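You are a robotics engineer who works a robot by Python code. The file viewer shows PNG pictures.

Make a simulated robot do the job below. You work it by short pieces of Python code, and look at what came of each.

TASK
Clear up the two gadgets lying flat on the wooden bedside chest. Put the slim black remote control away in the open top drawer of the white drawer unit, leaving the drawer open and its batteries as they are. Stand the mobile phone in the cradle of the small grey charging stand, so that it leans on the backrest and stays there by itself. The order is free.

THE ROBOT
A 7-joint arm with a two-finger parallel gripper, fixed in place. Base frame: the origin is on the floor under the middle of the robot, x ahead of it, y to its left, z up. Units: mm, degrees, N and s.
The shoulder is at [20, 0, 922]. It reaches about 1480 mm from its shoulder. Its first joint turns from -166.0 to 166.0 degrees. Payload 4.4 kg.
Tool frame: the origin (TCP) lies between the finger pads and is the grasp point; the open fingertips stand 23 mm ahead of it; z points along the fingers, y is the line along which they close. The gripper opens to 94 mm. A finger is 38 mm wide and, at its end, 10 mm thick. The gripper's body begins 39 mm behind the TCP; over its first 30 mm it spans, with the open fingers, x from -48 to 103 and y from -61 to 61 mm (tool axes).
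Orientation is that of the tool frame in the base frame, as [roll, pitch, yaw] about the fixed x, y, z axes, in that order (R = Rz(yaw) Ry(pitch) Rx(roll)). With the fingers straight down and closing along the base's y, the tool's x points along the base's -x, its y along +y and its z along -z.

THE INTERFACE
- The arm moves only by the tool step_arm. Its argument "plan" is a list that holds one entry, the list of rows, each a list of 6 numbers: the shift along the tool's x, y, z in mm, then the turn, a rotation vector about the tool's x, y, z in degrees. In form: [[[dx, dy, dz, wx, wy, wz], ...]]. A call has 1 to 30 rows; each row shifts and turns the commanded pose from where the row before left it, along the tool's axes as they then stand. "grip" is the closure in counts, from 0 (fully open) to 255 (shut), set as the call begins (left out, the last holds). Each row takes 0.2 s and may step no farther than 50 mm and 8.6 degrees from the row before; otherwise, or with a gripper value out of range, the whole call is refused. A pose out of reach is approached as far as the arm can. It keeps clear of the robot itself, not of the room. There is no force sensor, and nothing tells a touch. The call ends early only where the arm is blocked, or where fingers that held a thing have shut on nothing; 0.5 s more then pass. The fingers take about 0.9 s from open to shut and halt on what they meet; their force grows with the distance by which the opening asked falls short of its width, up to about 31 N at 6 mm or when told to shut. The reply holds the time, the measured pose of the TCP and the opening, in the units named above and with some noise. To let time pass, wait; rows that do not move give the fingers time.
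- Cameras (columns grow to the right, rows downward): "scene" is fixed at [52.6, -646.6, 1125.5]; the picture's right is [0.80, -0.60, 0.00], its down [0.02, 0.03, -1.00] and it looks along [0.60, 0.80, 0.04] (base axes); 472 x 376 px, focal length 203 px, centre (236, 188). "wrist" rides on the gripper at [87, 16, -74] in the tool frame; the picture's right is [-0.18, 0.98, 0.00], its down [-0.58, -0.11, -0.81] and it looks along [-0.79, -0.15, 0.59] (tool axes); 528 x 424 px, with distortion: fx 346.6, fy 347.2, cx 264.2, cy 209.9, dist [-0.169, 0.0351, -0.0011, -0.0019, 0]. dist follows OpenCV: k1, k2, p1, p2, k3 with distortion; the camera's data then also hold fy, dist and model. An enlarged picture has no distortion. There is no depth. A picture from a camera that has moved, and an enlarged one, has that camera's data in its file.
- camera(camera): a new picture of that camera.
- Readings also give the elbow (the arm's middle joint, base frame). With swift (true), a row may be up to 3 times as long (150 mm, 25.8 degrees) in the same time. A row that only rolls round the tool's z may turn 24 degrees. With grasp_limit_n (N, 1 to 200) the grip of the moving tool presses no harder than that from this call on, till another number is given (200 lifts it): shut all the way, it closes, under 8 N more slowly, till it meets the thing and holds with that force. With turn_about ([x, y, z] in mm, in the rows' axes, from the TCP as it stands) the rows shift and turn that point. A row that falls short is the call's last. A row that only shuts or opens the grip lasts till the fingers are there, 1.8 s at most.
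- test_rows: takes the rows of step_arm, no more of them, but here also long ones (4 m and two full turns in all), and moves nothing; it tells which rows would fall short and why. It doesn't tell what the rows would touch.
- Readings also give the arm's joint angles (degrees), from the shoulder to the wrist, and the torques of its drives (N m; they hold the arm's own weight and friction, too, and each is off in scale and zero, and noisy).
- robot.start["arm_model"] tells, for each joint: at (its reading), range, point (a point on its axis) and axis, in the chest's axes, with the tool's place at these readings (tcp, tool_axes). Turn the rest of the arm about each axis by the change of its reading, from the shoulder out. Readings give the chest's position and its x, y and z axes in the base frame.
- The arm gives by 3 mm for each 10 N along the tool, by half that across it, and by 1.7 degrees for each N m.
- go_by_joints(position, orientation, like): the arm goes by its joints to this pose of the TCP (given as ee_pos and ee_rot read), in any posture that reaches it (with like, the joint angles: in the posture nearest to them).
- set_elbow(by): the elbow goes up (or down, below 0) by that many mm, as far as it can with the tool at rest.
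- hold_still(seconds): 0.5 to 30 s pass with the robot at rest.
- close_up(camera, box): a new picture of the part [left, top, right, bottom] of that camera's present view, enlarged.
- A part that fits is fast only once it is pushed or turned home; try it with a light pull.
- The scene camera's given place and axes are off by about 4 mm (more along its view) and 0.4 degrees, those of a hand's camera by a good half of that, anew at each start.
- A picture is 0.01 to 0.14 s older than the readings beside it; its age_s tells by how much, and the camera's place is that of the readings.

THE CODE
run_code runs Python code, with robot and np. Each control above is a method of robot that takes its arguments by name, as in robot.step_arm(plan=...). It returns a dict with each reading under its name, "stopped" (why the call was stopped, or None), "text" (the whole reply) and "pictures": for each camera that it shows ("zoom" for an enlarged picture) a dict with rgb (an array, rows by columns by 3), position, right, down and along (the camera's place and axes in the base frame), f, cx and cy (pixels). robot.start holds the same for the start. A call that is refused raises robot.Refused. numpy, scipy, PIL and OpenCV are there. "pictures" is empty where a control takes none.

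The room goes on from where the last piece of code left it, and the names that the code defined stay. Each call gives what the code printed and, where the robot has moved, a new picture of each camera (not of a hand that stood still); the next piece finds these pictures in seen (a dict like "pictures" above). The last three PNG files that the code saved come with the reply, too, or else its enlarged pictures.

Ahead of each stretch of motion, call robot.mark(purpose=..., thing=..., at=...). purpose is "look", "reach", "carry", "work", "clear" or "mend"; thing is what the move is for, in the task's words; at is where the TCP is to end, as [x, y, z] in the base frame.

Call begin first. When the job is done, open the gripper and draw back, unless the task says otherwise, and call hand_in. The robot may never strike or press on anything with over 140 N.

Request:
begin()

```text
The code runs in /workdir/runs/start0.
time: 0.0
ee_pos: [632.8, 151.7, 822.9]
ee_rot: [180.0, 0.0, -179.8]
grip_width: 94.1
joint angles: [-13.9, 9.4, 22.8, 117.8, 0.0, 30.0, 13.9]
joint torques: [-1.57, -37.55, -36.72, -13.04, -0.46, 0.25, 0.26]
elbow: [290.4, 64.9, 1517.2]
chest position: [1.2, 0.6, 922.9]
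chest axes: [[1.0, 0.0004, 0.0], [-0.0004, 1.0, 0.0], [0.0, 0.0, 1.0]]
at 0 s; pictures: scene, wrist
```

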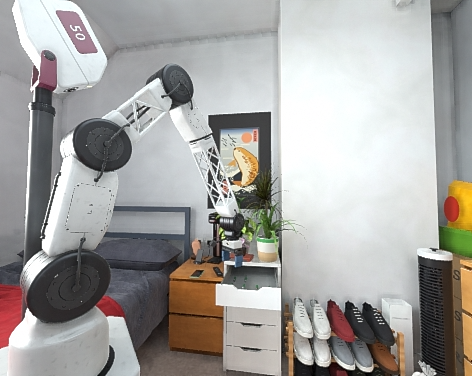

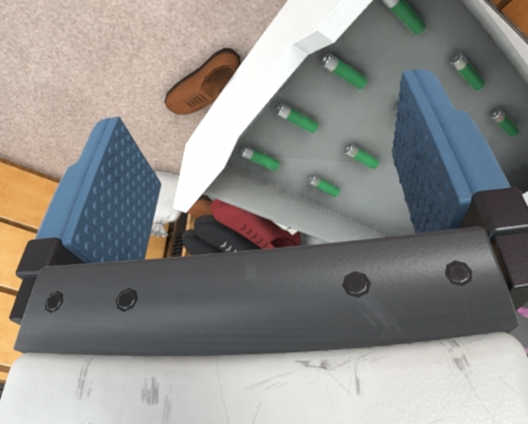

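```python
print(robot.start.keys())
print(robot.start['arm_model'])
for k,p in robot.start['pictures'].items():
    print(k,{a:b for a,b in p.items() if a!='rgb'})
r=robot.close_up(camera='scene',box=[160,215,300,327])
z1=r['pictures']['zoom']
print({a:b for a,b in z1.items() if a!='rgb'}, z1['rgb'].shape)
r=robot.close_up(camera='scene',box=[165,232,240,292])
z2=r['pictures']['zoom']
r=robot.close_up(camera='scene',box=[212,250,290,312])
z3=r['pictures']['zoom']
```

```text
dict_keys(['stopped', 'text', 'time', 'ee_pos', 'ee_rot', 'grip_width', 'joint angles', 'joint torques', 'elbow', 'chest position', 'chest axes', 'pictures', 'arm_model'])
{'at': [-13.93, 9.4, 22.81, 117.77, 0.0, 30.01, 13.9], 'range': [[-164.0, 164.0], [-84.0, 118.0], [-26.0, 95.0], [2.0, 147.0], [-164.0, 164.0], [-115.0, 115.0], [-172.0, 172.0]], 'point': [[20.0, 0.0, -221.9], [20.0, 0.0, 0.0], [73.6, 13.3, 333.5], [288.7, 66.6, 593.3], [426.8, 100.9, 444.9], [632.8, 151.9, 77.5], [632.8, 151.9, 7.5]], 'axis': [[0.0, 0.0, -1.0], [-0.2407, 0.9706, 0.0], [-0.2407, 0.9706, 0.0], [-0.2407, 0.9706, 0.0], [0.4855, 0.1204, -0.8659], [-0.2407, 0.9706, 0.0], [0.0, 0.0, -1.0]], 'slides': [False, False, False, False, False, False, False], 'tcp': [632.8, 151.9, -99.5], 'tool_axes': [[-1.0, -0.0005, 0.0], [-0.0005, 1.0, 0.0], [0.0, 0.0, -1.0]]}
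scene {'position': array([  52.6, -646.6, 1125.5]), 'right': array([ 0.8022, -0.597 ,  0.    ]), 'down': array([ 0.0247,  0.0331, -0.9991]), 'along': array([0.5965, 0.8015, 0.0413]), 'f': 203.0, 'cx': 236.0, 'cy': 188.0, 'age_s': 0.099}
wrist {'position': array([545.9, 168.5, 896.1]), 'right': array([1.852e-01, 9.827e-01, 5.000e-04]), 'down': array([ 0.5816, -0.11  ,  0.806 ]), 'along': array([ 0.792 , -0.1491, -0.5919]), 'f': 346.6, 'cx': 264.2, 'cy': 209.9, 'fy': 347.2, 'dist': array([-0.169 ,  0.0351, -0.0011, -0.0019,  0.    ]), 'model': 'radial', 'age_s': 0.043}
{'position': array([  52.6, -646.6, 1125.5]), 'right': array([ 0.8022, -0.597 ,  0.    ]), 'down': array([ 0.0247,  0.0331, -0.9991]), 'along': array([0.5965, 0.8015, 0.0413]), 'f': 681.6, 'cx': 256.1, 'cy': -90.6, 'age_s': 0.099} (376, 472, 3)
at 0 s; pictures: 002_zoom.png, 003_zoom.png, 004_zoom.png
```

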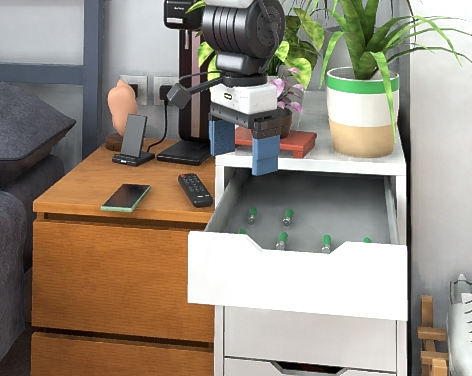

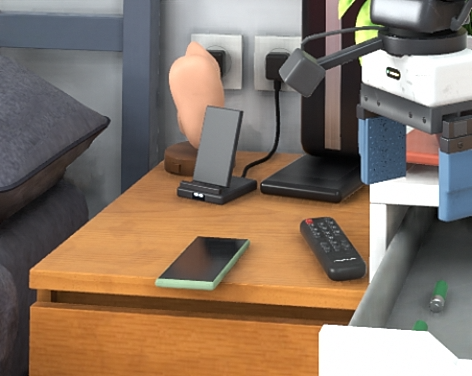

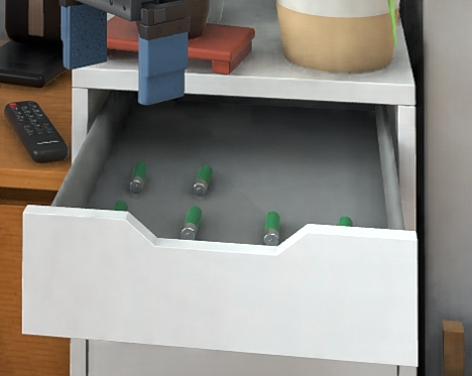

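```python
import cv2
from PIL import Image
from scipy.spatial.transform import Rotation as Rot
np.set_printoptions(precision=2,suppress=True)
def ray(p,u,v):
    if 'dist' in p and p.get('dist') is not None:
        K=np.array([[p['f'],0,p['cx']],[0,p.get('fy',p['f']),p['cy']],[0,0,1]])
        x,y=cv2.undistortPointsIter(np.array([[[u,v]]],float),K,np.array(p['dist'],float),None,None,(3,100,1e-9))[0,0]
    else:
        x=(u-p['cx'])/p['f'];y=(v-p['cy'])/p.get('fy',p['f'])
    d=p['along']+x*p['right']+y*p['down']
    return np.array(p['position'],float),d/np.linalg.norm(d)
def onz(p,u,v,z):
    o,d=ray(p,u,v);return o+d*(z-o[2])/d[2]
def proj(p,P):
    P=np.atleast_2d(np.array(P,float))-p['position']
    Z=P@p['along'];x=P@p['right']/Z;y=P@p['down']/Z
    if p.get('dist') is not None:
        k1,k2,p1,p2,k3=p['dist'];r2=x*x+y*y;s=1+k1*r2+k2*r2*r2+k3*r2**3
        x,y=x*s+2*p1*x*y+p2*(r2+2*x*x),y*s+p1*(r2+2*y*y)+2*p2*x*y
    return np.c_[x*p['f']+p['cx'],y*p.get('fy',p['f'])+p['cy']]
def tri(*obs):
    A=np.zeros((3,3));b=np.zeros(3);R=[]
    for p,u,v in obs:
        o,d=ray(p,u,v);M=np.eye(3)-np.outer(d,d);A+=M;b+=M@o;R.append((o,M))
    X=np.linalg.solve(A,b)
    return X,[round(float(np.linalg.norm(M@(X-o))),1) for o,M in R]
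def zoom(cam,box):
    return robot.close_up(camera=cam,box=box)['pictures']['zoom']
def save(p,name,s=2,pts=None,lines=None,grid=False):
    im=p['rgb'] if isinstance(p,dict) else p
    im=cv2.resize(np.ascontiguousarray(im),None,fx=s,fy=s,interpolation=cv2.INTER_CUBIC)
    if grid:
        for g in range(0,im.shape[1]//s,50):
            cv2.line(im,(int((g+.5)*s),0),(int((g+.5)*s),8),(255,255,0),1);cv2.putText(im,str(g),(int(g*s)+3,20),0,0.45,(255,255,0),1)
        for g in range(50,im.shape[0]//s,50):
            cv2.line(im,(0,int((g+.5)*s)),(8,int((g+.5)*s)),(255,255,0),1);cv2.putText(im,str(g),(10,int(g*s)+5),0,0.45,(255,255,0),1)
    if pts is not None:
        for q in proj(p,pts): cv2.circle(im,tuple(int(round(a)) for a in (q+.5)*s-.5),3,(255,0,0),1)
    if lines is not None:
        for L in lines:
            L=np.array(L,float);LL=np.concatenate([np.linspace(L[i],L[i+1],10) for i in range(len(L)-1)])
            q=((proj(p,LL)+.5)*s-.5)*16
            cv2.polylines(im,[np.round(q).astype(np.int32)],False,(255,0,255),1,cv2.LINE_AA,4)
    Image.fromarray(im).save(name)
w0=robot.start['pictures']['wrist'];s0=robot.start['pictures']['scene']
save(w0,'w0.png',2,grid=True)
z4=zoom('scene',[185,235,225,267])
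z5=zoom('scene',[184,255,228,290])
save(z4,'z4.png',2,grid=True);save(z5,'z5.png',2,grid=True)
```

```text
at 0 s; pictures: w0.png, z4.png, z5.png
```

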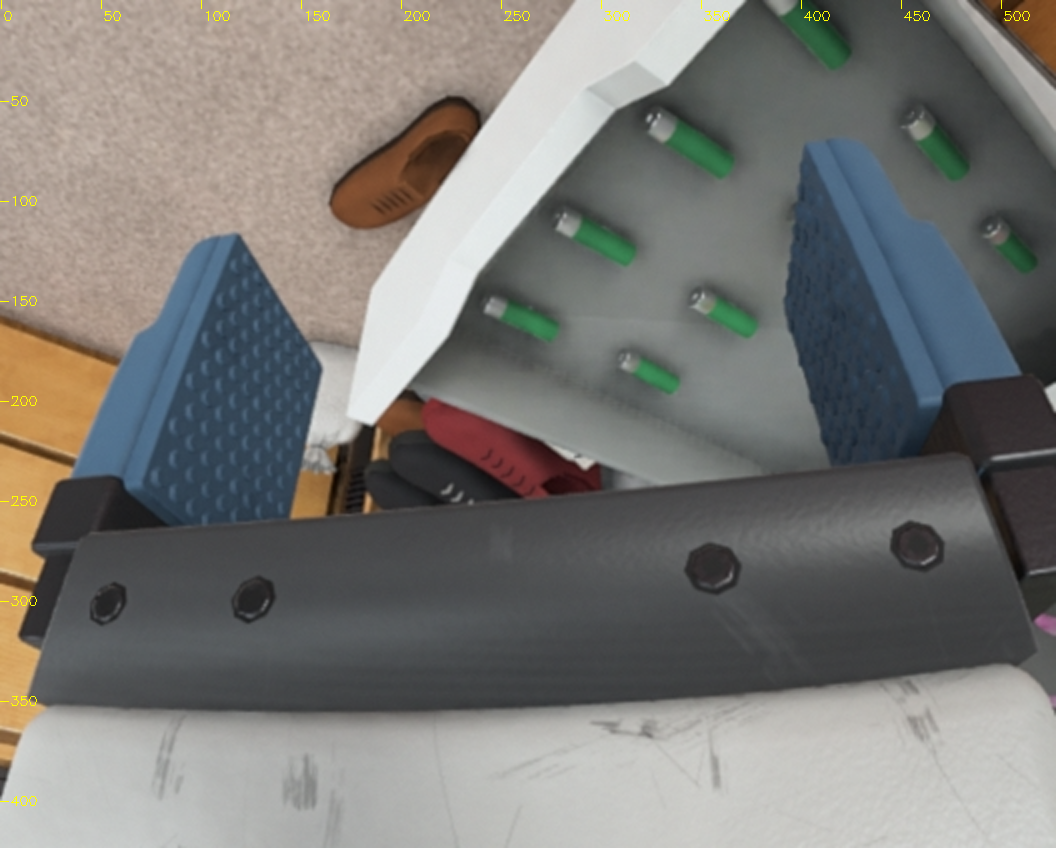

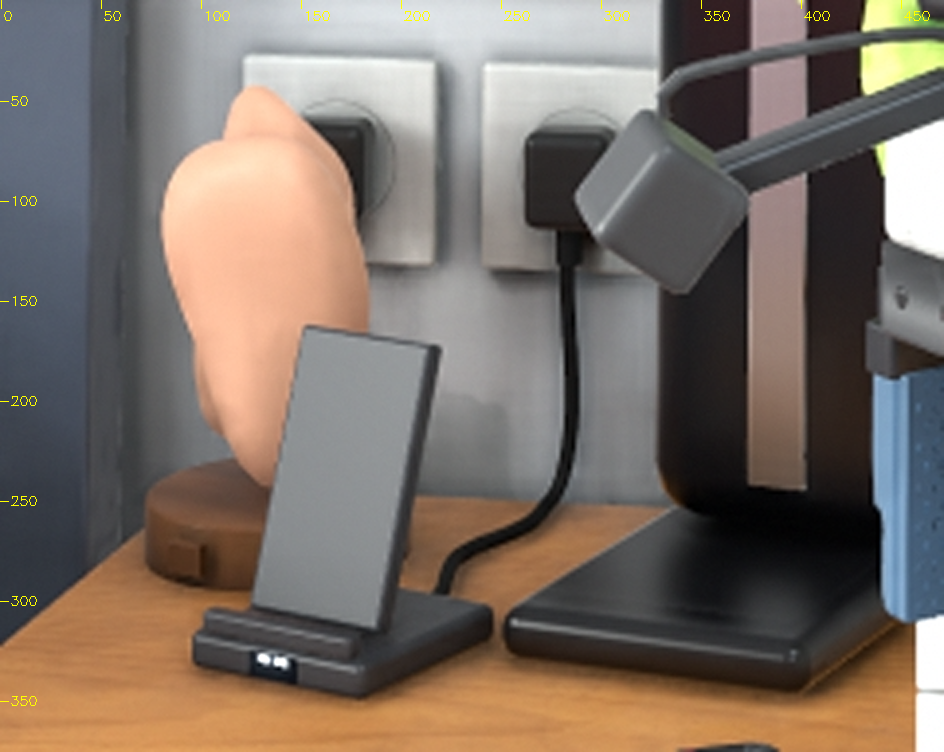

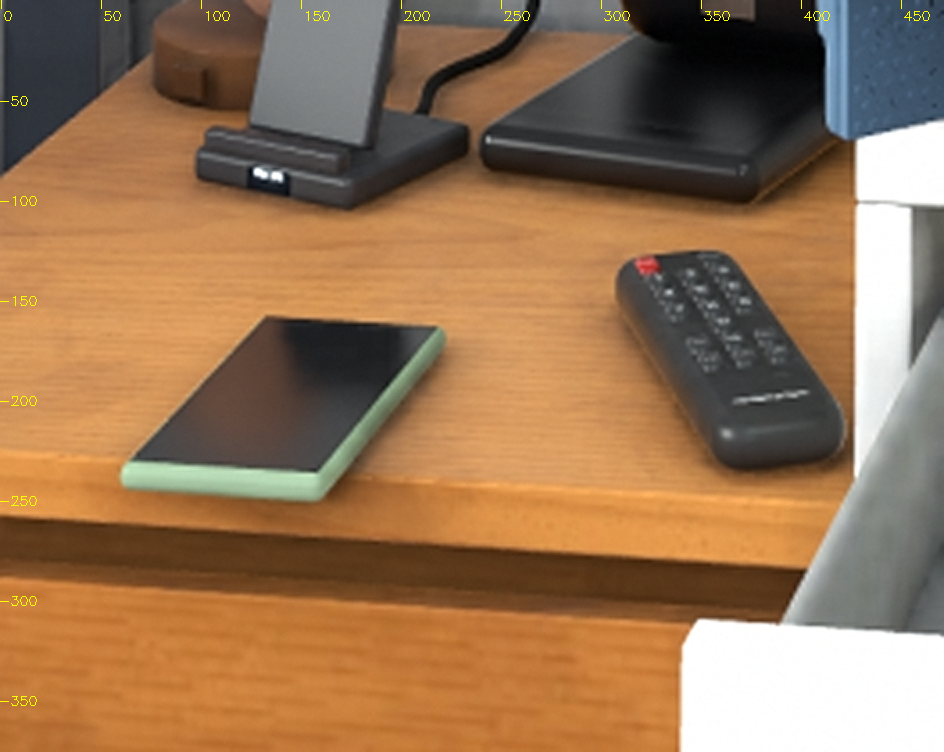

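```python
z6=zoom('scene',[160,270,292,376])
save(z6,'z6.png',2,grid=True);save(z3,'z3.png',2,grid=True);save(z1,'z1.png',2,grid=True)
for a,b,n in [((417,238),(175,207),'front tr'),((136,186),(458,59),'batL2'),((201,187),(394,105),'bat 2'),((188,234),(326,60),'b'),((271,239),(281,110),'b'),((306,228),(225,128),'notch R'),((134,216),(340,0),'?')]:
    print(n,tri((z3,*a),(w0,*b)))
```

```text
front tr (array([816.54,  21.06, 679.27]), [1.9, 1.9])
batL2 (array([720.78, 291.44, 650.64]), [16.4, 16.4])
bat 2 (array([761.43, 243.12, 652.15]), [15.9, 15.9])
b (array([704.77, 185.91, 649.02]), [11.4, 11.4])
b (array([757.23, 142.03, 642.53]), [14.9, 14.9])
notch R (array([749.46,  92.45, 668.96]), [16.6, 16.6])
? (array([649.1 , 192.91, 677.03]), [14.2, 14.2])
at 0 s; pictures: z6.png, z3.png, z1.png
```

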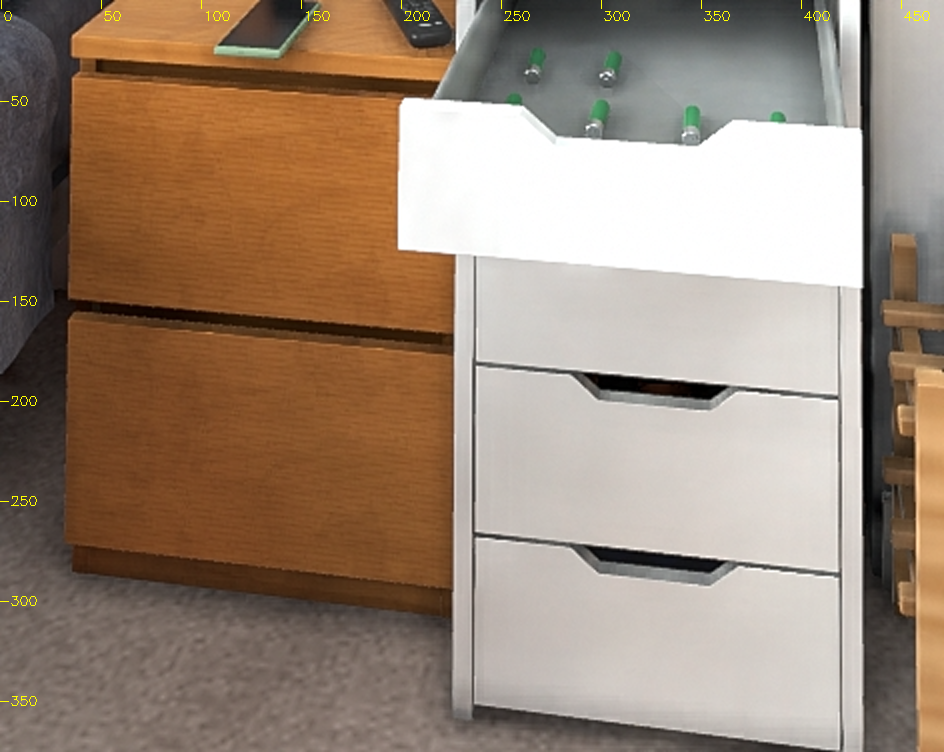

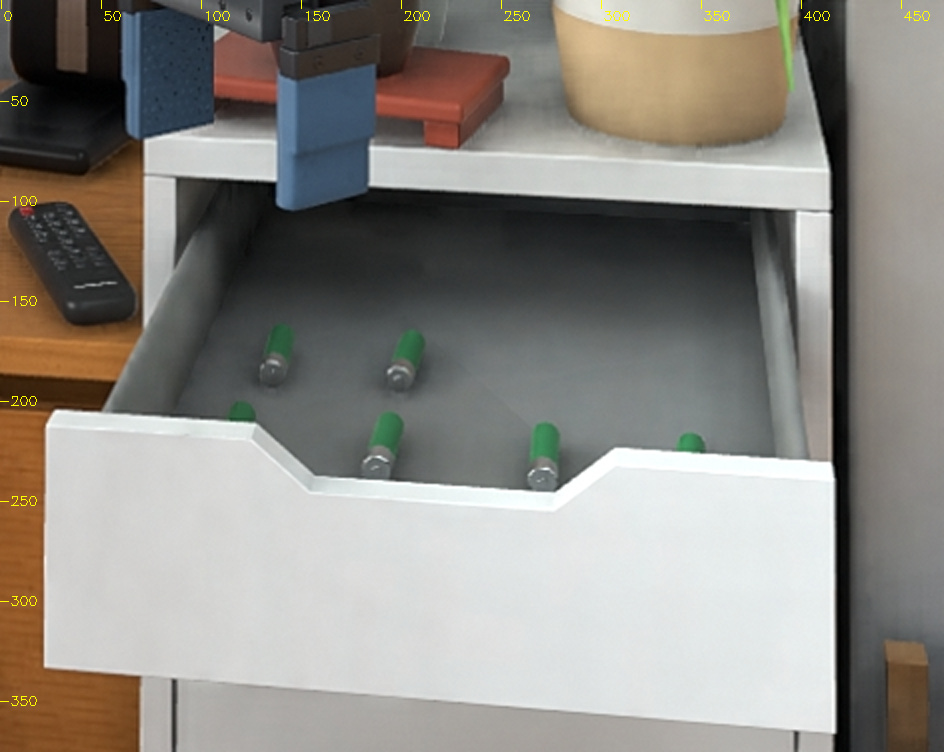

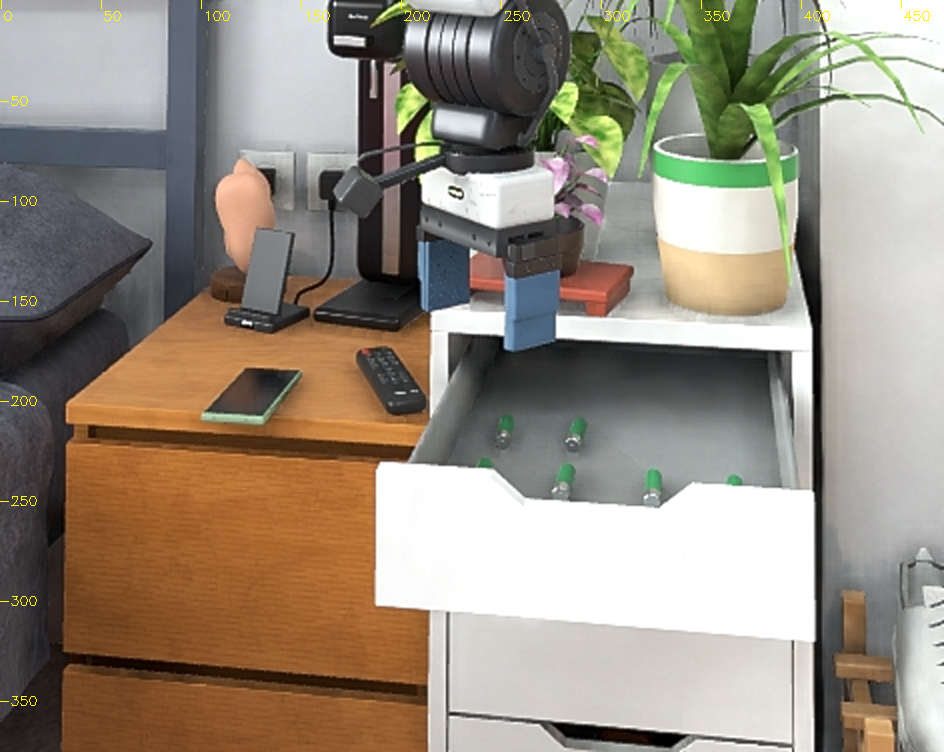

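```python
for a,b,n in [((417,238),(175,207),'front tr'),((136,185),(497,114),'r3 1'),((188,234),(394,105),'r2 2'),((271,239),(350,148),'r2 3'),((346,219),(338,192),'r2 4 back'),((120,203),(481,86),'r2 1 back'),((307,228),(225,129),'notch R'),((277,252),(293,45),'?'),((417,366),(186,145),'front br')]:
    print(n,tri((z3,*a),(w0,*b)))
print('floor pts')
for uv in [(36,285),(226,308),(227,358),(236,359),(420,376)]:
    print(uv,onz(z6,*uv,0))
for z in (530,550,570):
    print(z,[onz(z1,*uv,z) for uv in [(33,203),(210,213),(106,137)]])
```

```text
front tr (array([816.54,  21.06, 679.27]), [1.9, 1.9])
r3 1 (array([805.67, 381.19, 607.29]), [0.2, 0.2])
r2 2 (array([776.84, 260.01, 609.41]), [0.1, 0.1])
r2 3 (array([838.29, 215.27, 603.55]), [1.2, 1.2])
r2 4 back (array([919.36, 199.45, 604.59]), [3.0, 3.0])
r2 1 back (array([762.67, 348.66, 611.18]), [0.0, 0.0])
notch R (array([750.51,  92.19, 668.84]), [16.5, 16.5])
? (array([730.34, 145.75, 627.92]), [43.4, 43.4])
front br (array([815.19,  19.98, 582.85]), [0.2, 0.2])
floor pts
(36, 285) [578.4  873.41   0.  ]
(226, 308) [859.97 588.97   0.  ]
(227, 358) [798.47 491.12   0.  ]
(236, 359) [810.43 479.58   0.  ]
(420, 376) [1051.93  256.3     0.  ]
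530 [array([579.99, 901.09, 530.  ]), array([868.65, 616.94, 530.  ]), array([ 924.68, 1276.52,  530.  ])]
550 [array([562.28, 849.11, 550.  ]), array([841.24, 574.5 , 550.  ]), array([ 895.4 , 1211.93,  550.  ])]
570 [array([544.57, 797.13, 570.  ]), array([813.84, 532.07, 570.  ]), array([ 866.11, 1147.34,  570.  ])]
at 0 s; pictures: none, as the robot has not moved
```

```python
print('drawer front',onz(z3,23,212,679),onz(z3,417,238,679))
print('unit top',onz(z3,72,70,700),onz(z3,415,85,700))
a=np.radians(-44)
U=np.array([np.cos(a),np.sin(a),0]);W=np.array([-np.sin(a),np.cos(a),0]);Z=np.array([0,0,1.])
def F(P): P=np.array(P);return np.array([P@U,P@W,P[2]])
def B(u,w,z): return u*U+w*W+z*Z
def show(n,p,uvs,z):
    for uv in uvs:
        P=onz(p,*uv,z);print(n,uv,P,F(P))
show('dfront',z3,[(23,212),(417,238),(26,205),(415,231)],679)
show('unit',z3,[(72,70),(415,85)],700)
show('chest',z1,[(33,203),(210,213),(106,137)],550)
show('chest5',z5,[(0,226),(420,251)],550)
show('phone',z5,[(62,230),(160,236),(221,163),(133,157)],559)
show('remote',z5,[(312,130),(362,126),(420,208),(360,214)],568)
show('stand',z4,[(96,333),(181,348),(246,319)],550)
show('lamp',z4,[(252,326),(402,345)],550)
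for uv in [(385,3),(421,30),(326,60),(363,85),(281,110),(314,129),(245,152),(277,167),(458,59),(481,86),(394,105),(350,148),(376,165),(313,180),(338,192),(497,114),(515,133)]: show('bat',w0,[uv],607)
show('bat',z3,[(136,185),(141,165),(200,187),(207,168),(188,233),(195,209),(271,238),(273,214)],607)
```

```text
drawer front [593.98 251.43 679.  ] [820.77  23.53 679.  ]
unit top [793.14 480.92 700.  ] [1052.87  226.87  700.  ]
dfront (23, 212) [593.98 251.43 679.  ] [252.61 593.48 679.  ]
dfront (417, 238) [820.77  23.53 679.  ] [574.07 587.08 679.  ]
dfront (26, 205) [603.03 261.61 679.  ] [252.05 607.08 679.  ]
dfront (415, 231) [829.03  32.76 679.  ] [573.6  599.46 679.  ]
unit (72, 70) [793.14 480.92 700.  ] [236.46 896.91 700.  ]
unit (415, 85) [1052.87  226.87  700.  ] [599.78 894.59 700.  ]
chest (33, 203) [562.28 849.11 550.  ] [-185.37 1001.39  550.  ]
chest (210, 213) [841.24 574.5  550.  ] [206.06 997.64 550.  ]
chest (106, 137) [ 895.4  1211.93  550.  ] [-197.78 1493.78  550.  ]
chest5 (0, 226) [642.44 775.7  550.  ] [ -76.71 1004.27  550.  ]
chest5 (420, 251) [846.75 571.59 550.  ] [212.04 999.37 550.  ]
phone (62, 230) [663.43 722.58 559.  ] [-24.71 980.63 559.  ]
phone (160, 236) [710.85 674.83 559.  ] [ 42.57 979.23 559.  ]
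phone (221, 163) [805.33 768.89 559.  ] [  45.19 1112.52  559.  ]
phone (133, 157) [760.01 817.48 559.  ] [ -21.16 1115.99  559.  ]
remote (312, 130) [878.71 766.24 568.  ] [  99.82 1161.58  568.  ]
remote (362, 126) [912.68 751.55 568.  ] [ 134.45 1174.62  568.  ]
remote (420, 208) [860.75 593.2  568.  ] [ 207.1  1024.64  568.  ]
remote (360, 214) [823.22 608.23 568.  ] [ 169.66 1009.38  568.  ]
stand (96, 333) [814.44 995.42 550.  ] [-105.62 1281.81  550.  ]
stand (181, 348) [849.45 928.59 550.  ] [ -34.01 1258.05  550.  ]
stand (246, 319) [917.7  958.07 550.  ] [  -5.39 1326.67  550.  ]
lamp (252, 326) [913.62 941.18 550.  ] [   3.4  1311.68  550.  ]
lamp (402, 345) [980.27 839.27 550.  ] [ 122.14 1284.67  550.  ]
bat (385, 3) [671.4  245.66 607.  ] [312.31 643.11 607.  ]
bat (421, 30) [699.03 278.93 607.  ] [309.08 686.23 607.  ]
bat (326, 60) [717.47 193.59 607.  ] [381.62 637.65 607.  ]
bat (363, 85) [749.89 227.85 607.  ] [381.14 684.82 607.  ]
bat (281, 110) [766.64 144.54 607.  ] [451.07 636.53 607.  ]
bat (314, 129) [797.94 175.9  607.  ] [451.8  680.83 607.  ]
bat (245, 152) [818.04  94.8  607.  ] [522.59 636.45 607.  ]
bat (277, 167) [849.67 127.1  607.  ] [522.91 681.66 607.  ]
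bat (458, 59) [731.99 319.26 607.  ] [304.77 738.14 607.  ]
bat (481, 86) [765.86 351.3  607.  ] [306.88 784.72 607.  ]
bat (394, 105) [778.88 260.77 607.  ] [379.13 728.64 607.  ]
bat (350, 148) [833.23 214.88 607.  ] [450.11 733.38 607.  ]
bat (376, 165) [867.36 247.05 607.  ] [452.31 780.23 607.  ]
bat (313, 180) [881.47 168.29 607.  ] [517.17 733.38 607.  ]
bat (338, 192) [911.6  199.44 607.  ] [517.21 776.72 607.  ]
bat (497, 114) [805.71 381.41 607.  ] [314.63 834.05 607.  ]
bat (515, 133) [837.99 415.3  607.  ] [314.31 880.86 607.  ]
bat (136, 185) [806.36 381.87 607.  ] [314.78 834.84 607.  ]
bat (141, 165) [840.92 420.06 607.  ] [313.11 886.32 607.  ]
bat (200, 187) [855.6  339.11 607.  ] [379.9  838.29 607.  ]
bat (207, 168) [892.04 372.1  607.  ] [383.2  887.33 607.  ]
bat (188, 233) [781.38 265.8  607.  ] [377.44 733.99 607.  ]
bat (195, 209) [819.08 302.04 607.  ] [379.38 786.25 607.  ]
bat (271, 238) [836.49 212.08 607.  ] [454.4  733.63 607.  ]
bat (273, 214) [872.44 248.47 607.  ] [454.98 784.78 607.  ]
at 0 s; pictures: none, as the robot has not moved
```

```python
def pose(r): return np.array(r['ee_pos'],float),Rot.from_euler('xyz',r['ee_rot'],degrees=True).as_matrix()
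P0,R0=pose(robot.start)
def boxl(P,R,x,y,z):
    c=lambda i,j,k:P+R@np.array([x[i],y[j],z[k]])
    L=[[c(0,0,k),c(1,0,k),c(1,1,k),c(0,1,k),c(0,0,k)] for k in (0,1)]
    L+=[[c(i,j,0),c(i,j,1)] for i in (0,1) for j in (0,1)]
    return L
g1=zoom('scene',[195,210,270,270])
save(g1,'g1.png',2,grid=True)
save(g1,'g2.png',2,lines=boxl(P0,R0,(-48,35),(-61,61),(-69,-39))+boxl(P0,R0,(-19,19),(-57,-47),(-39,23))+boxl(P0,R0,(-19,19),(47,57),(-39,23)),pts=[P0,P0+R0@[87,16,-74],P0+R0@[0,0,-177]])
g3=zoom('scene',[180,160,320,272])
save(g3,'g3.png',2,grid=True)
```

```text
at 0 s; pictures: g1.png, g2.png, g3.png
```

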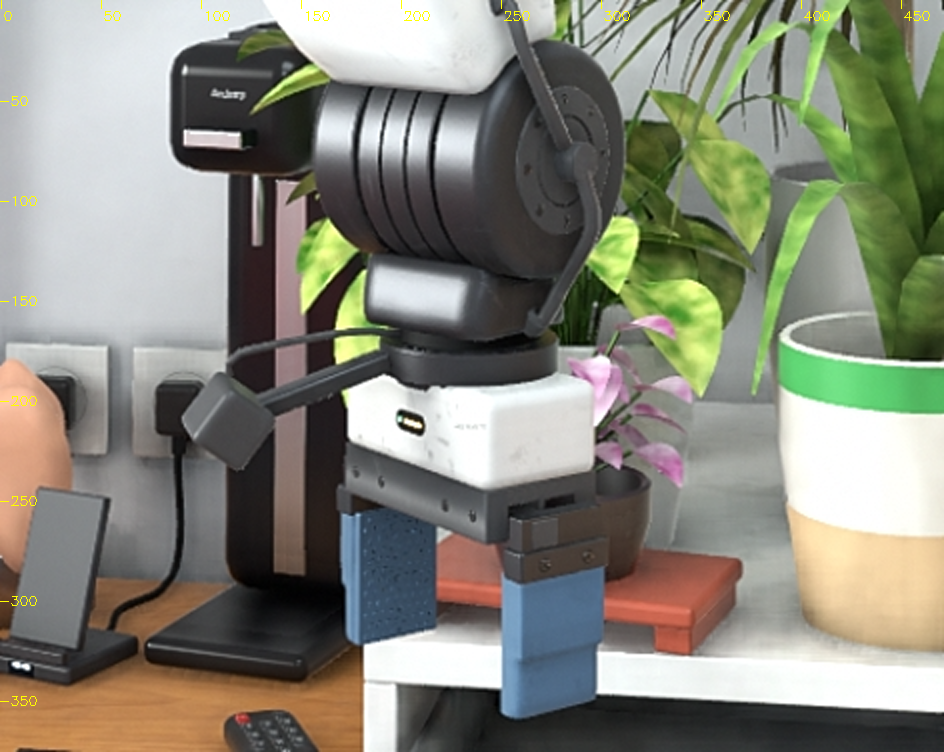

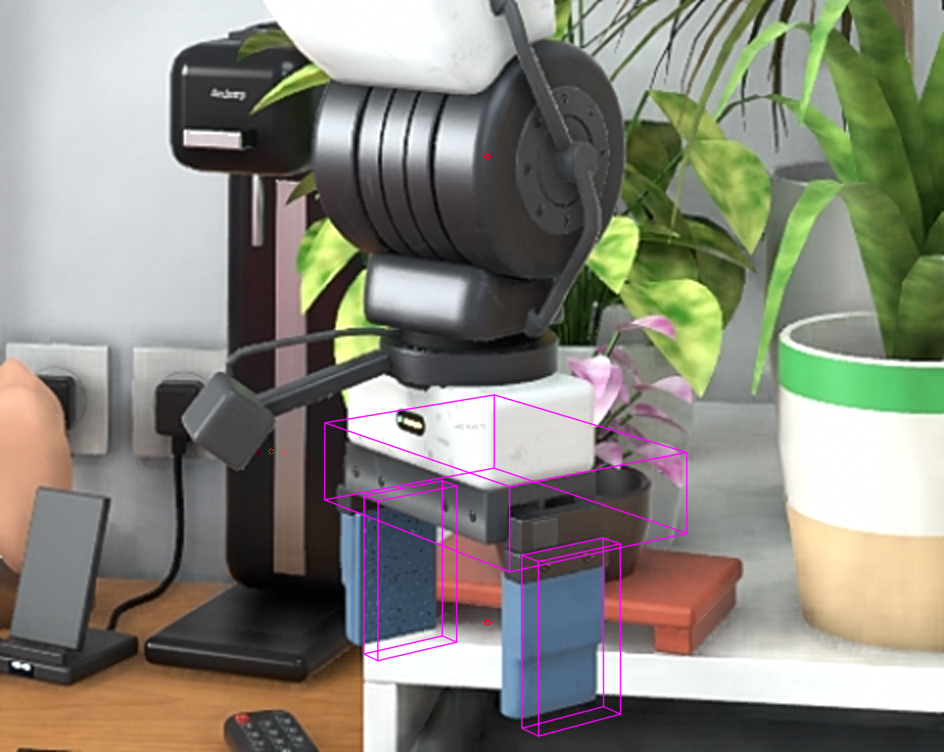

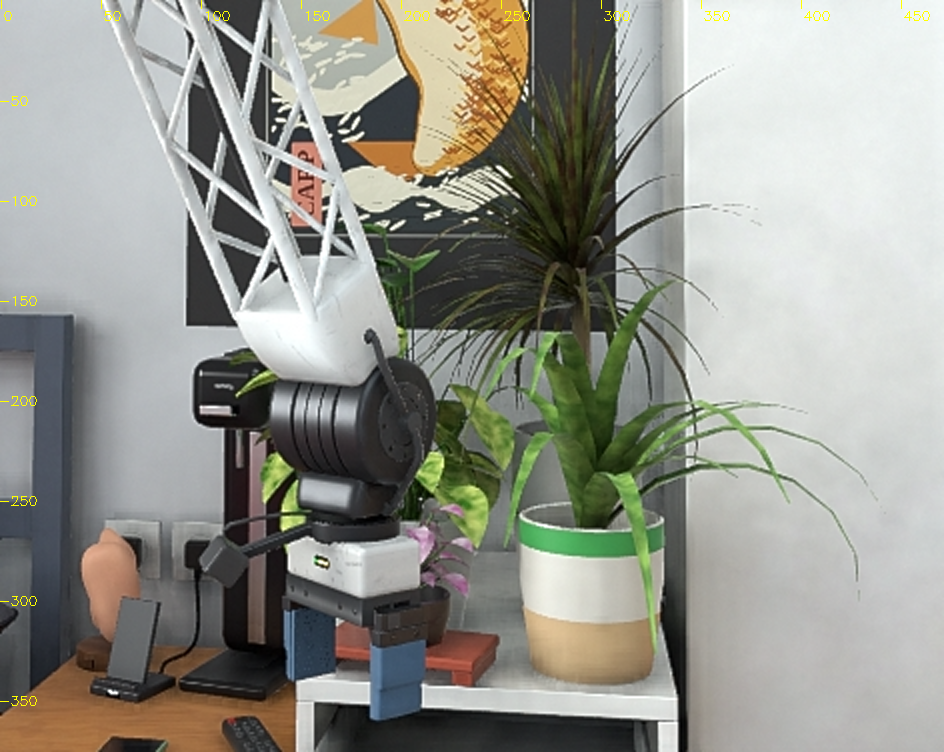

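```python
a=np.radians(-45)
U=np.array([np.cos(a),np.sin(a),0]);W=np.array([-np.sin(a),np.cos(a),0])
from scipy.spatial.transform import Slerp
from scipy.interpolate import PchipInterpolator
def Rtool(az,tilt=0):
    # az: azimuth of the tool's -x (away from camera side); tilt: fingers swing up toward az
    return (Rot.from_euler('z',az,degrees=True)*Rot.from_euler('y',-tilt,degrees=True)).as_matrix()@np.diag([-1.,1,-1])
cur=[P0.copy(),R0.copy()]
def mkpath(wps,vmax=40,wmax=6.5,start=None,ramp=2):
    S=[tuple(start or cur)]+list(wps)
    Ps=np.array([s[0] for s in S]);Rs=Rot.from_matrix([s[1] for s in S])
    seg=[max(np.linalg.norm(Ps[i+1]-Ps[i])/vmax,np.degrees((Rs[i].inv()*Rs[i+1]).magnitude())/wmax,1e-3) for i in range(len(S)-1)]
    t=np.r_[0,np.cumsum(seg)]
    n=int(np.ceil(t[-1]+ramp))
    k=np.arange(n)+.5;v=np.minimum(1,np.minimum(k,n-k)/max(ramp,1e-6));s=np.clip(np.cumsum(v)/v.sum()*t[-1],0,t[-1])
    pp=PchipInterpolator(t,np.array([F(p) for p in Ps]))(s);pp=np.array([B(*p) for p in pp])
    rv=PchipInterpolator(t,(Rs[0].inv()*Rs).as_rotvec())(s)
    rr=(Rs[0]*Rot.from_rotvec(rv)).as_matrix()
    return list(zip(pp,rr))
def torows(path,start=None):
    P,R=start or cur;rows=[]
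    for p,r in path:
        rows.append([float(x) for x in np.r_[R.T@(p-P),Rot.from_matrix(R.T@r).as_rotvec(degrees=True)]]);P,R=p,r
    return rows
log=[]
def run(path,**kw):
    r=robot.step_arm(plan=[torows(path)],**kw);log.append(r)
    P,R=pose(r)
    print('stopped',r['stopped'],'uwz',F(P),'err',P-path[-1][0],Rot.from_matrix(path[-1][1].T@R).as_rotvec(degrees=True),'grip',r['grip_width'],'\nq',r['joint angles'],'tau',r['joint torques'])
    if r['stopped']: cur[:]=[P,R];print(r['text'])
    else: cur[:]=[path[-1][0].copy(),path[-1][1].copy()]
    return r
show('remote',z5,[(312,130),(362,126),(420,208),(360,214)],568)
print(F(P0))
pa=mkpath([(B(295,680,823),Rtool(20))])
print(np.array(torows(pa)))
print(robot.test_rows(plan=[torows(pa)])['text'])
robot.mark(purpose='reach',thing='slim black remote control',at=[869,680,575])
r=run(pa);wa=r['pictures']['wrist'];ra=r
save(wa,'wa.png',2,grid=True)
```

```text
remote (312, 130) [878.71 766.24 568.  ] [  79.53 1163.15  568.  ]
remote (362, 126) [912.68 751.55 568.  ] [ 113.93 1176.79  568.  ]
remote (420, 208) [860.75 593.2  568.  ] [ 189.19 1028.1   568.  ]
remote (360, 214) [823.22 608.23 568.  ] [ 152.02 1012.18  568.  ]
[340.19 554.73 822.9 ]
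[[ -3.57   7.52  -0.01   0.     0.    -1.24]
 [-11.18  22.33  -0.02   0.     0.    -3.71]
 [-16.81  28.74  -0.03   0.     0.    -4.95]
 [-19.22  27.18  -0.02   0.     0.    -4.95]
 [-16.12  19.07  -0.02   0.     0.    -3.71]
 [ -5.77   5.99  -0.01   0.     0.    -1.24]]
every row is in reach
stopped None uwz [293.87 681.51 822.2 ] err [ 0.27  1.86 -0.8 ] [0.2 0.1 0.2] grip 94.1 
q [-22.3, 15.6, 21.4, 109.0, -0.3, 34.2, 2.8] tau [-2.14, -43.87, -39.26, -14.42, -0.39, 0.03, 0.22]
Traceback (most recent call last):
  File "code7", line 40, in <module>
    r=run(pa);wa=r['pictures']['wrist'];ra=r
                 ~~~~~~~~~~~~~^^^^^^^^^
KeyError: 'wrist'
at 2 s; pictures: scene, wrist
```

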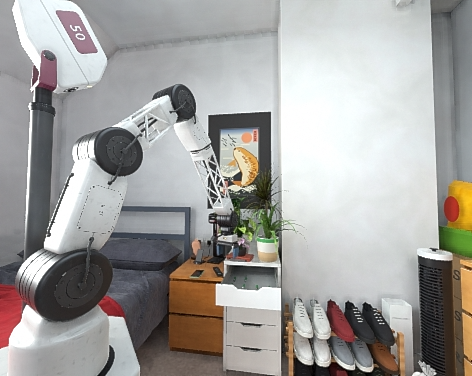

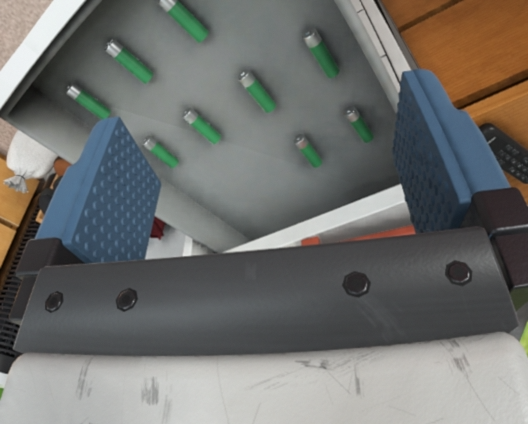

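```python
def cam(c): return robot.camera(camera=c)['pictures'][c]
wa=cam('wrist');save(wa,'wa.png',2,grid=True)
print(wa['position'],seen['wrist']['position'])
def greens(p):
    im=p['rgb'].astype(int);m=((im[...,1]-im[...,0]>30)&(im[...,1]-im[...,2]>15)).astype(np.uint8)
    n,l,st,c=cv2.connectedComponentsWithStats(m)
    return [c[i] for i in range(1,n) if st[i,4]>60]
G0=greens(w0);Ga=greens(wa)
for g in Ga:
    P=onz(wa,*g,607);d=[np.linalg.norm(onz(w0,*h,607)-P) for h in G0]
    if min(d)<25:
        X,e=tri((wa,*g),(w0,*G0[int(np.argmin(d))]));print(g,F(P),F(X),e)
    else: print(g,F(P))
sa=zoom('scene',[200,200,310,288]);save(sa,'sa.png',2,grid=True,pts=[cur[0]])
show('unit edge',wa,[(226,251),(400,184)],680)
show('unit edge',wa,[(258,249),(404,203)],700)
```

```text
[602.4 260.4 896.2] [602.4 260.4 896.2]
[188.21  22.3 ] [368.89 676.17 607.  ] [371.75 677.74 599.62] [0.4, 0.4]
[324.27  59.98] [293.87 774.4  607.  ] [294.99 777.58 601.49] [0.1, 0.1]
[133.84  66.03] [438.91 674.43 607.  ] [443.38 675.91 599.87] [0.3, 0.3]
[260.97  96.5 ] [364.72 773.72 607.  ]
[ 92.59 105.08] [510.01 675.39 607.  ] [516.81 677.05 599.29] [0.3, 0.3]
[205.81 129.97] [438.54 773.26 607.  ] [443.31 777.32 599.58] [0.2, 0.2]
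[362.05 130.15] [299.9 871.9 607. ] [301.18 877.59 600.72] [0.0, 0.0]
[164.31 155.48] [504.94 772.24 607.  ] [512.2  776.78 598.66] [0.2, 0.2]
[311.38 155.91] [365.53 874.37 607.  ]
unit edge (226, 251) [986.69 272.97 680.  ] [504.67 890.71 680.  ]
unit edge (400, 184) [828.92 431.32 680.  ] [281.14 891.12 680.  ]
unit edge (258, 249) [940.48 307.28 700.  ] [447.74 882.3  700.  ]
unit edge (404, 203) [833.22 432.68 700.  ] [283.22 895.13 700.  ]
at 2 s; pictures: wa.png, sa.png
```

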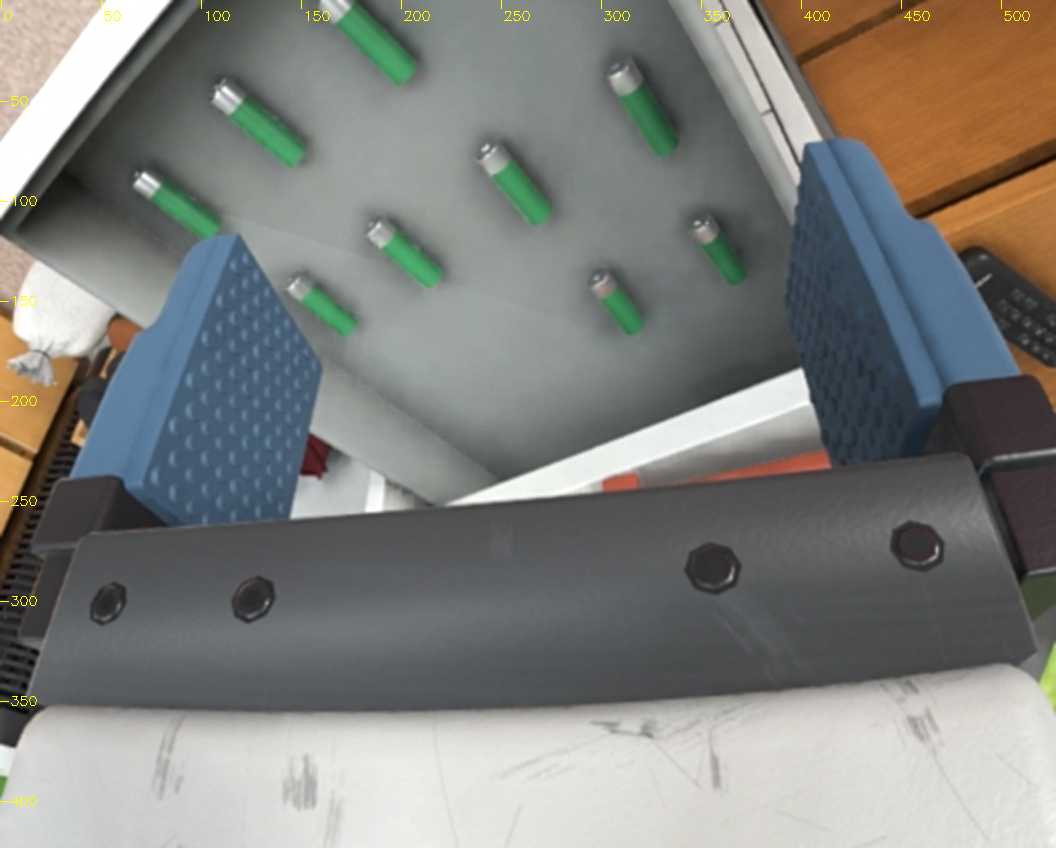

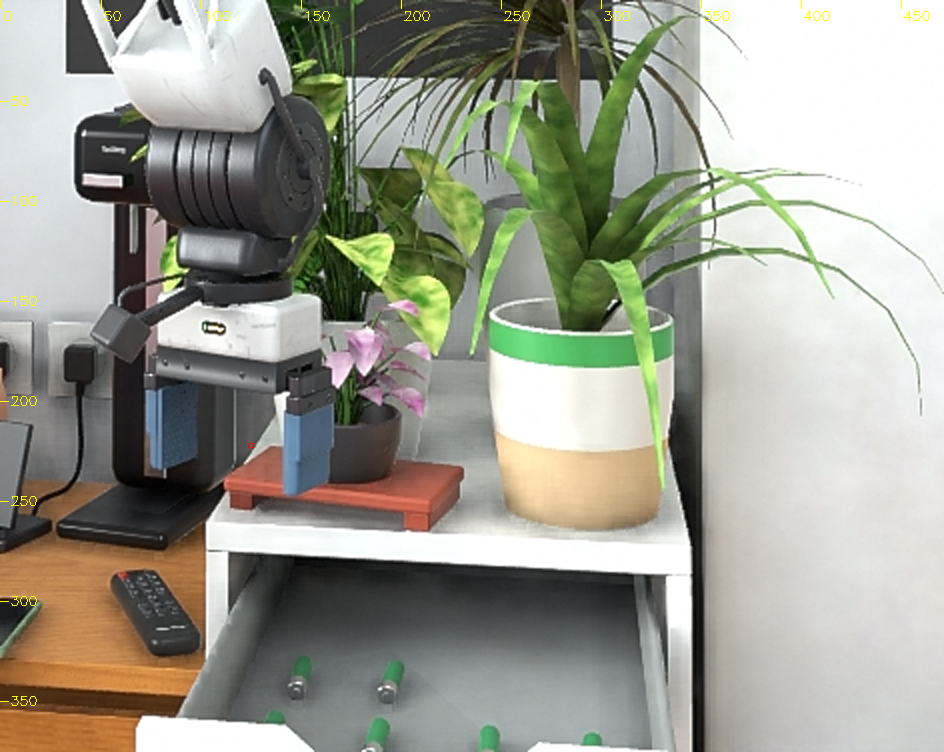

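```python
pa=mkpath([(B(150,930,810),Rtool(66))])
r=run(pa);rb=r
wb=cam('wrist');save(wb,'wb.png',2,grid=True)
sb=zoom('scene',[190,200,300,288]);save(sb,'sb.png',2,grid=True,pts=[cur[0]])
```

```text
stopped None uwz [146.3  930.34 810.1 ] err [-2.38  2.86  0.1 ] [ 0.2 -0.1  0.2] grip 93.5 
q [-36.8, 30.8, 17.2, 88.0, -0.2, 43.9, -28.8] tau [-0.14, -58.5, -46.03, -18.67, -0.67, -0.39, 0.19]
at 4 s; pictures: scene, wrist, wb.png, sb.png
```

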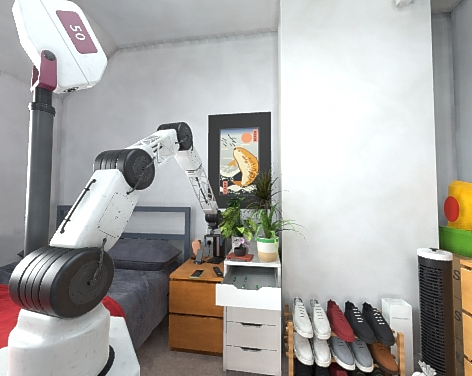

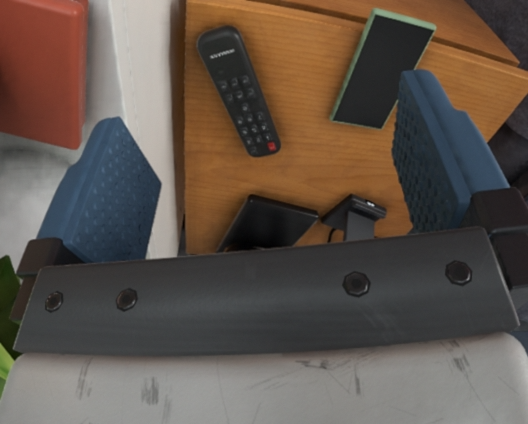

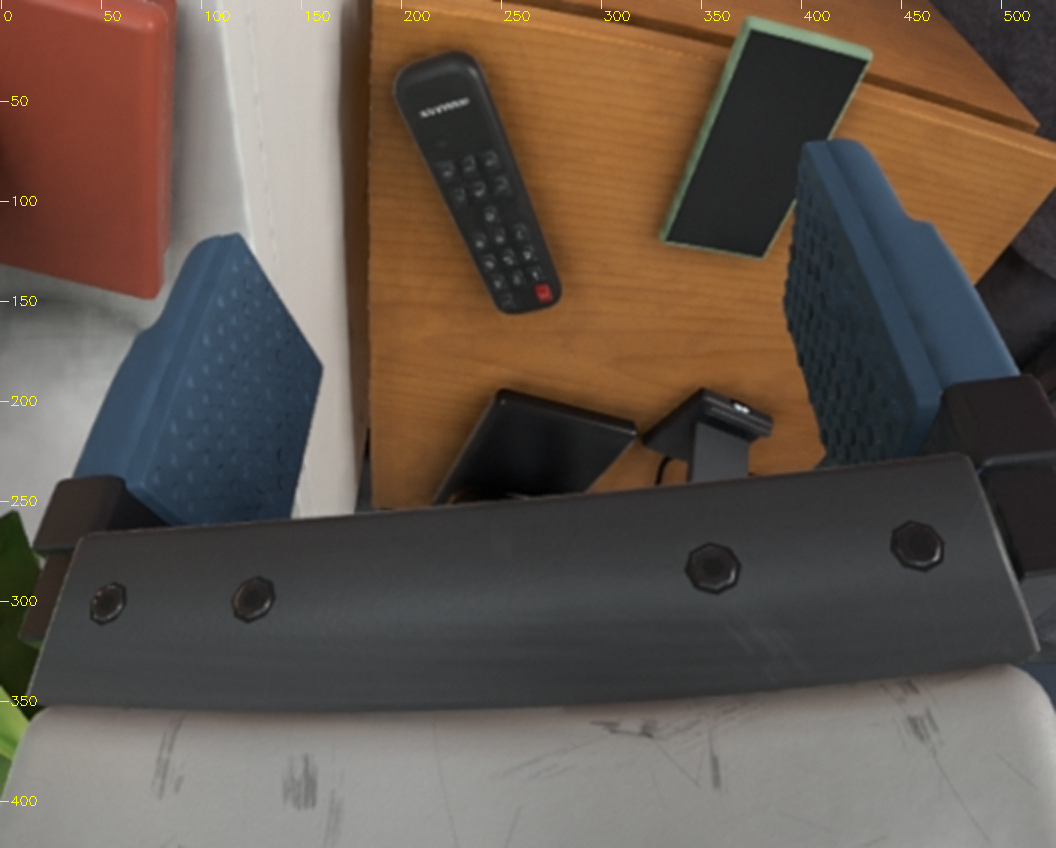

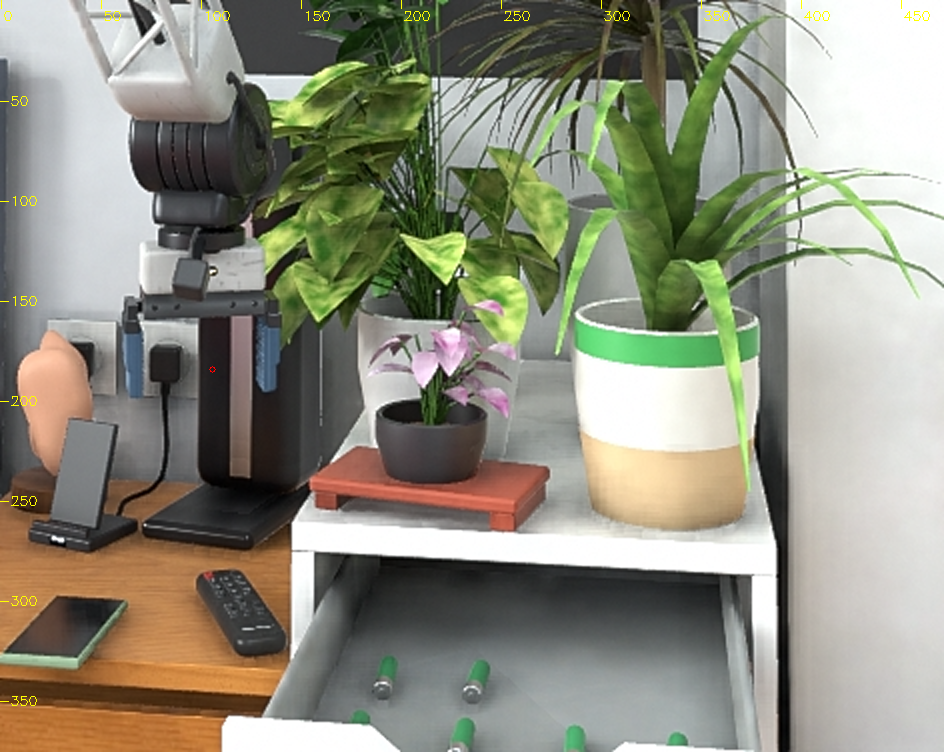

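```python
b1=zoom('wrist',[150,15,340,168]);b2=zoom('wrist',[300,0,470,137]);b3=zoom('wrist',[305,175,400,251])
save(b1,'b1.png',2,grid=True);save(b2,'b2.png',2,grid=True);save(b3,'b3.png',2,grid=True)
sb2=zoom('scene',[200,222,240,254])
print(b1['position'],b2['position'],wb['position'])
```

```text
[710.6 482.3 885. ] [710.6 482.3 885. ] [710.6 482.3 885. ]
at 4 s; pictures: b1.png, b2.png, b3.png
```

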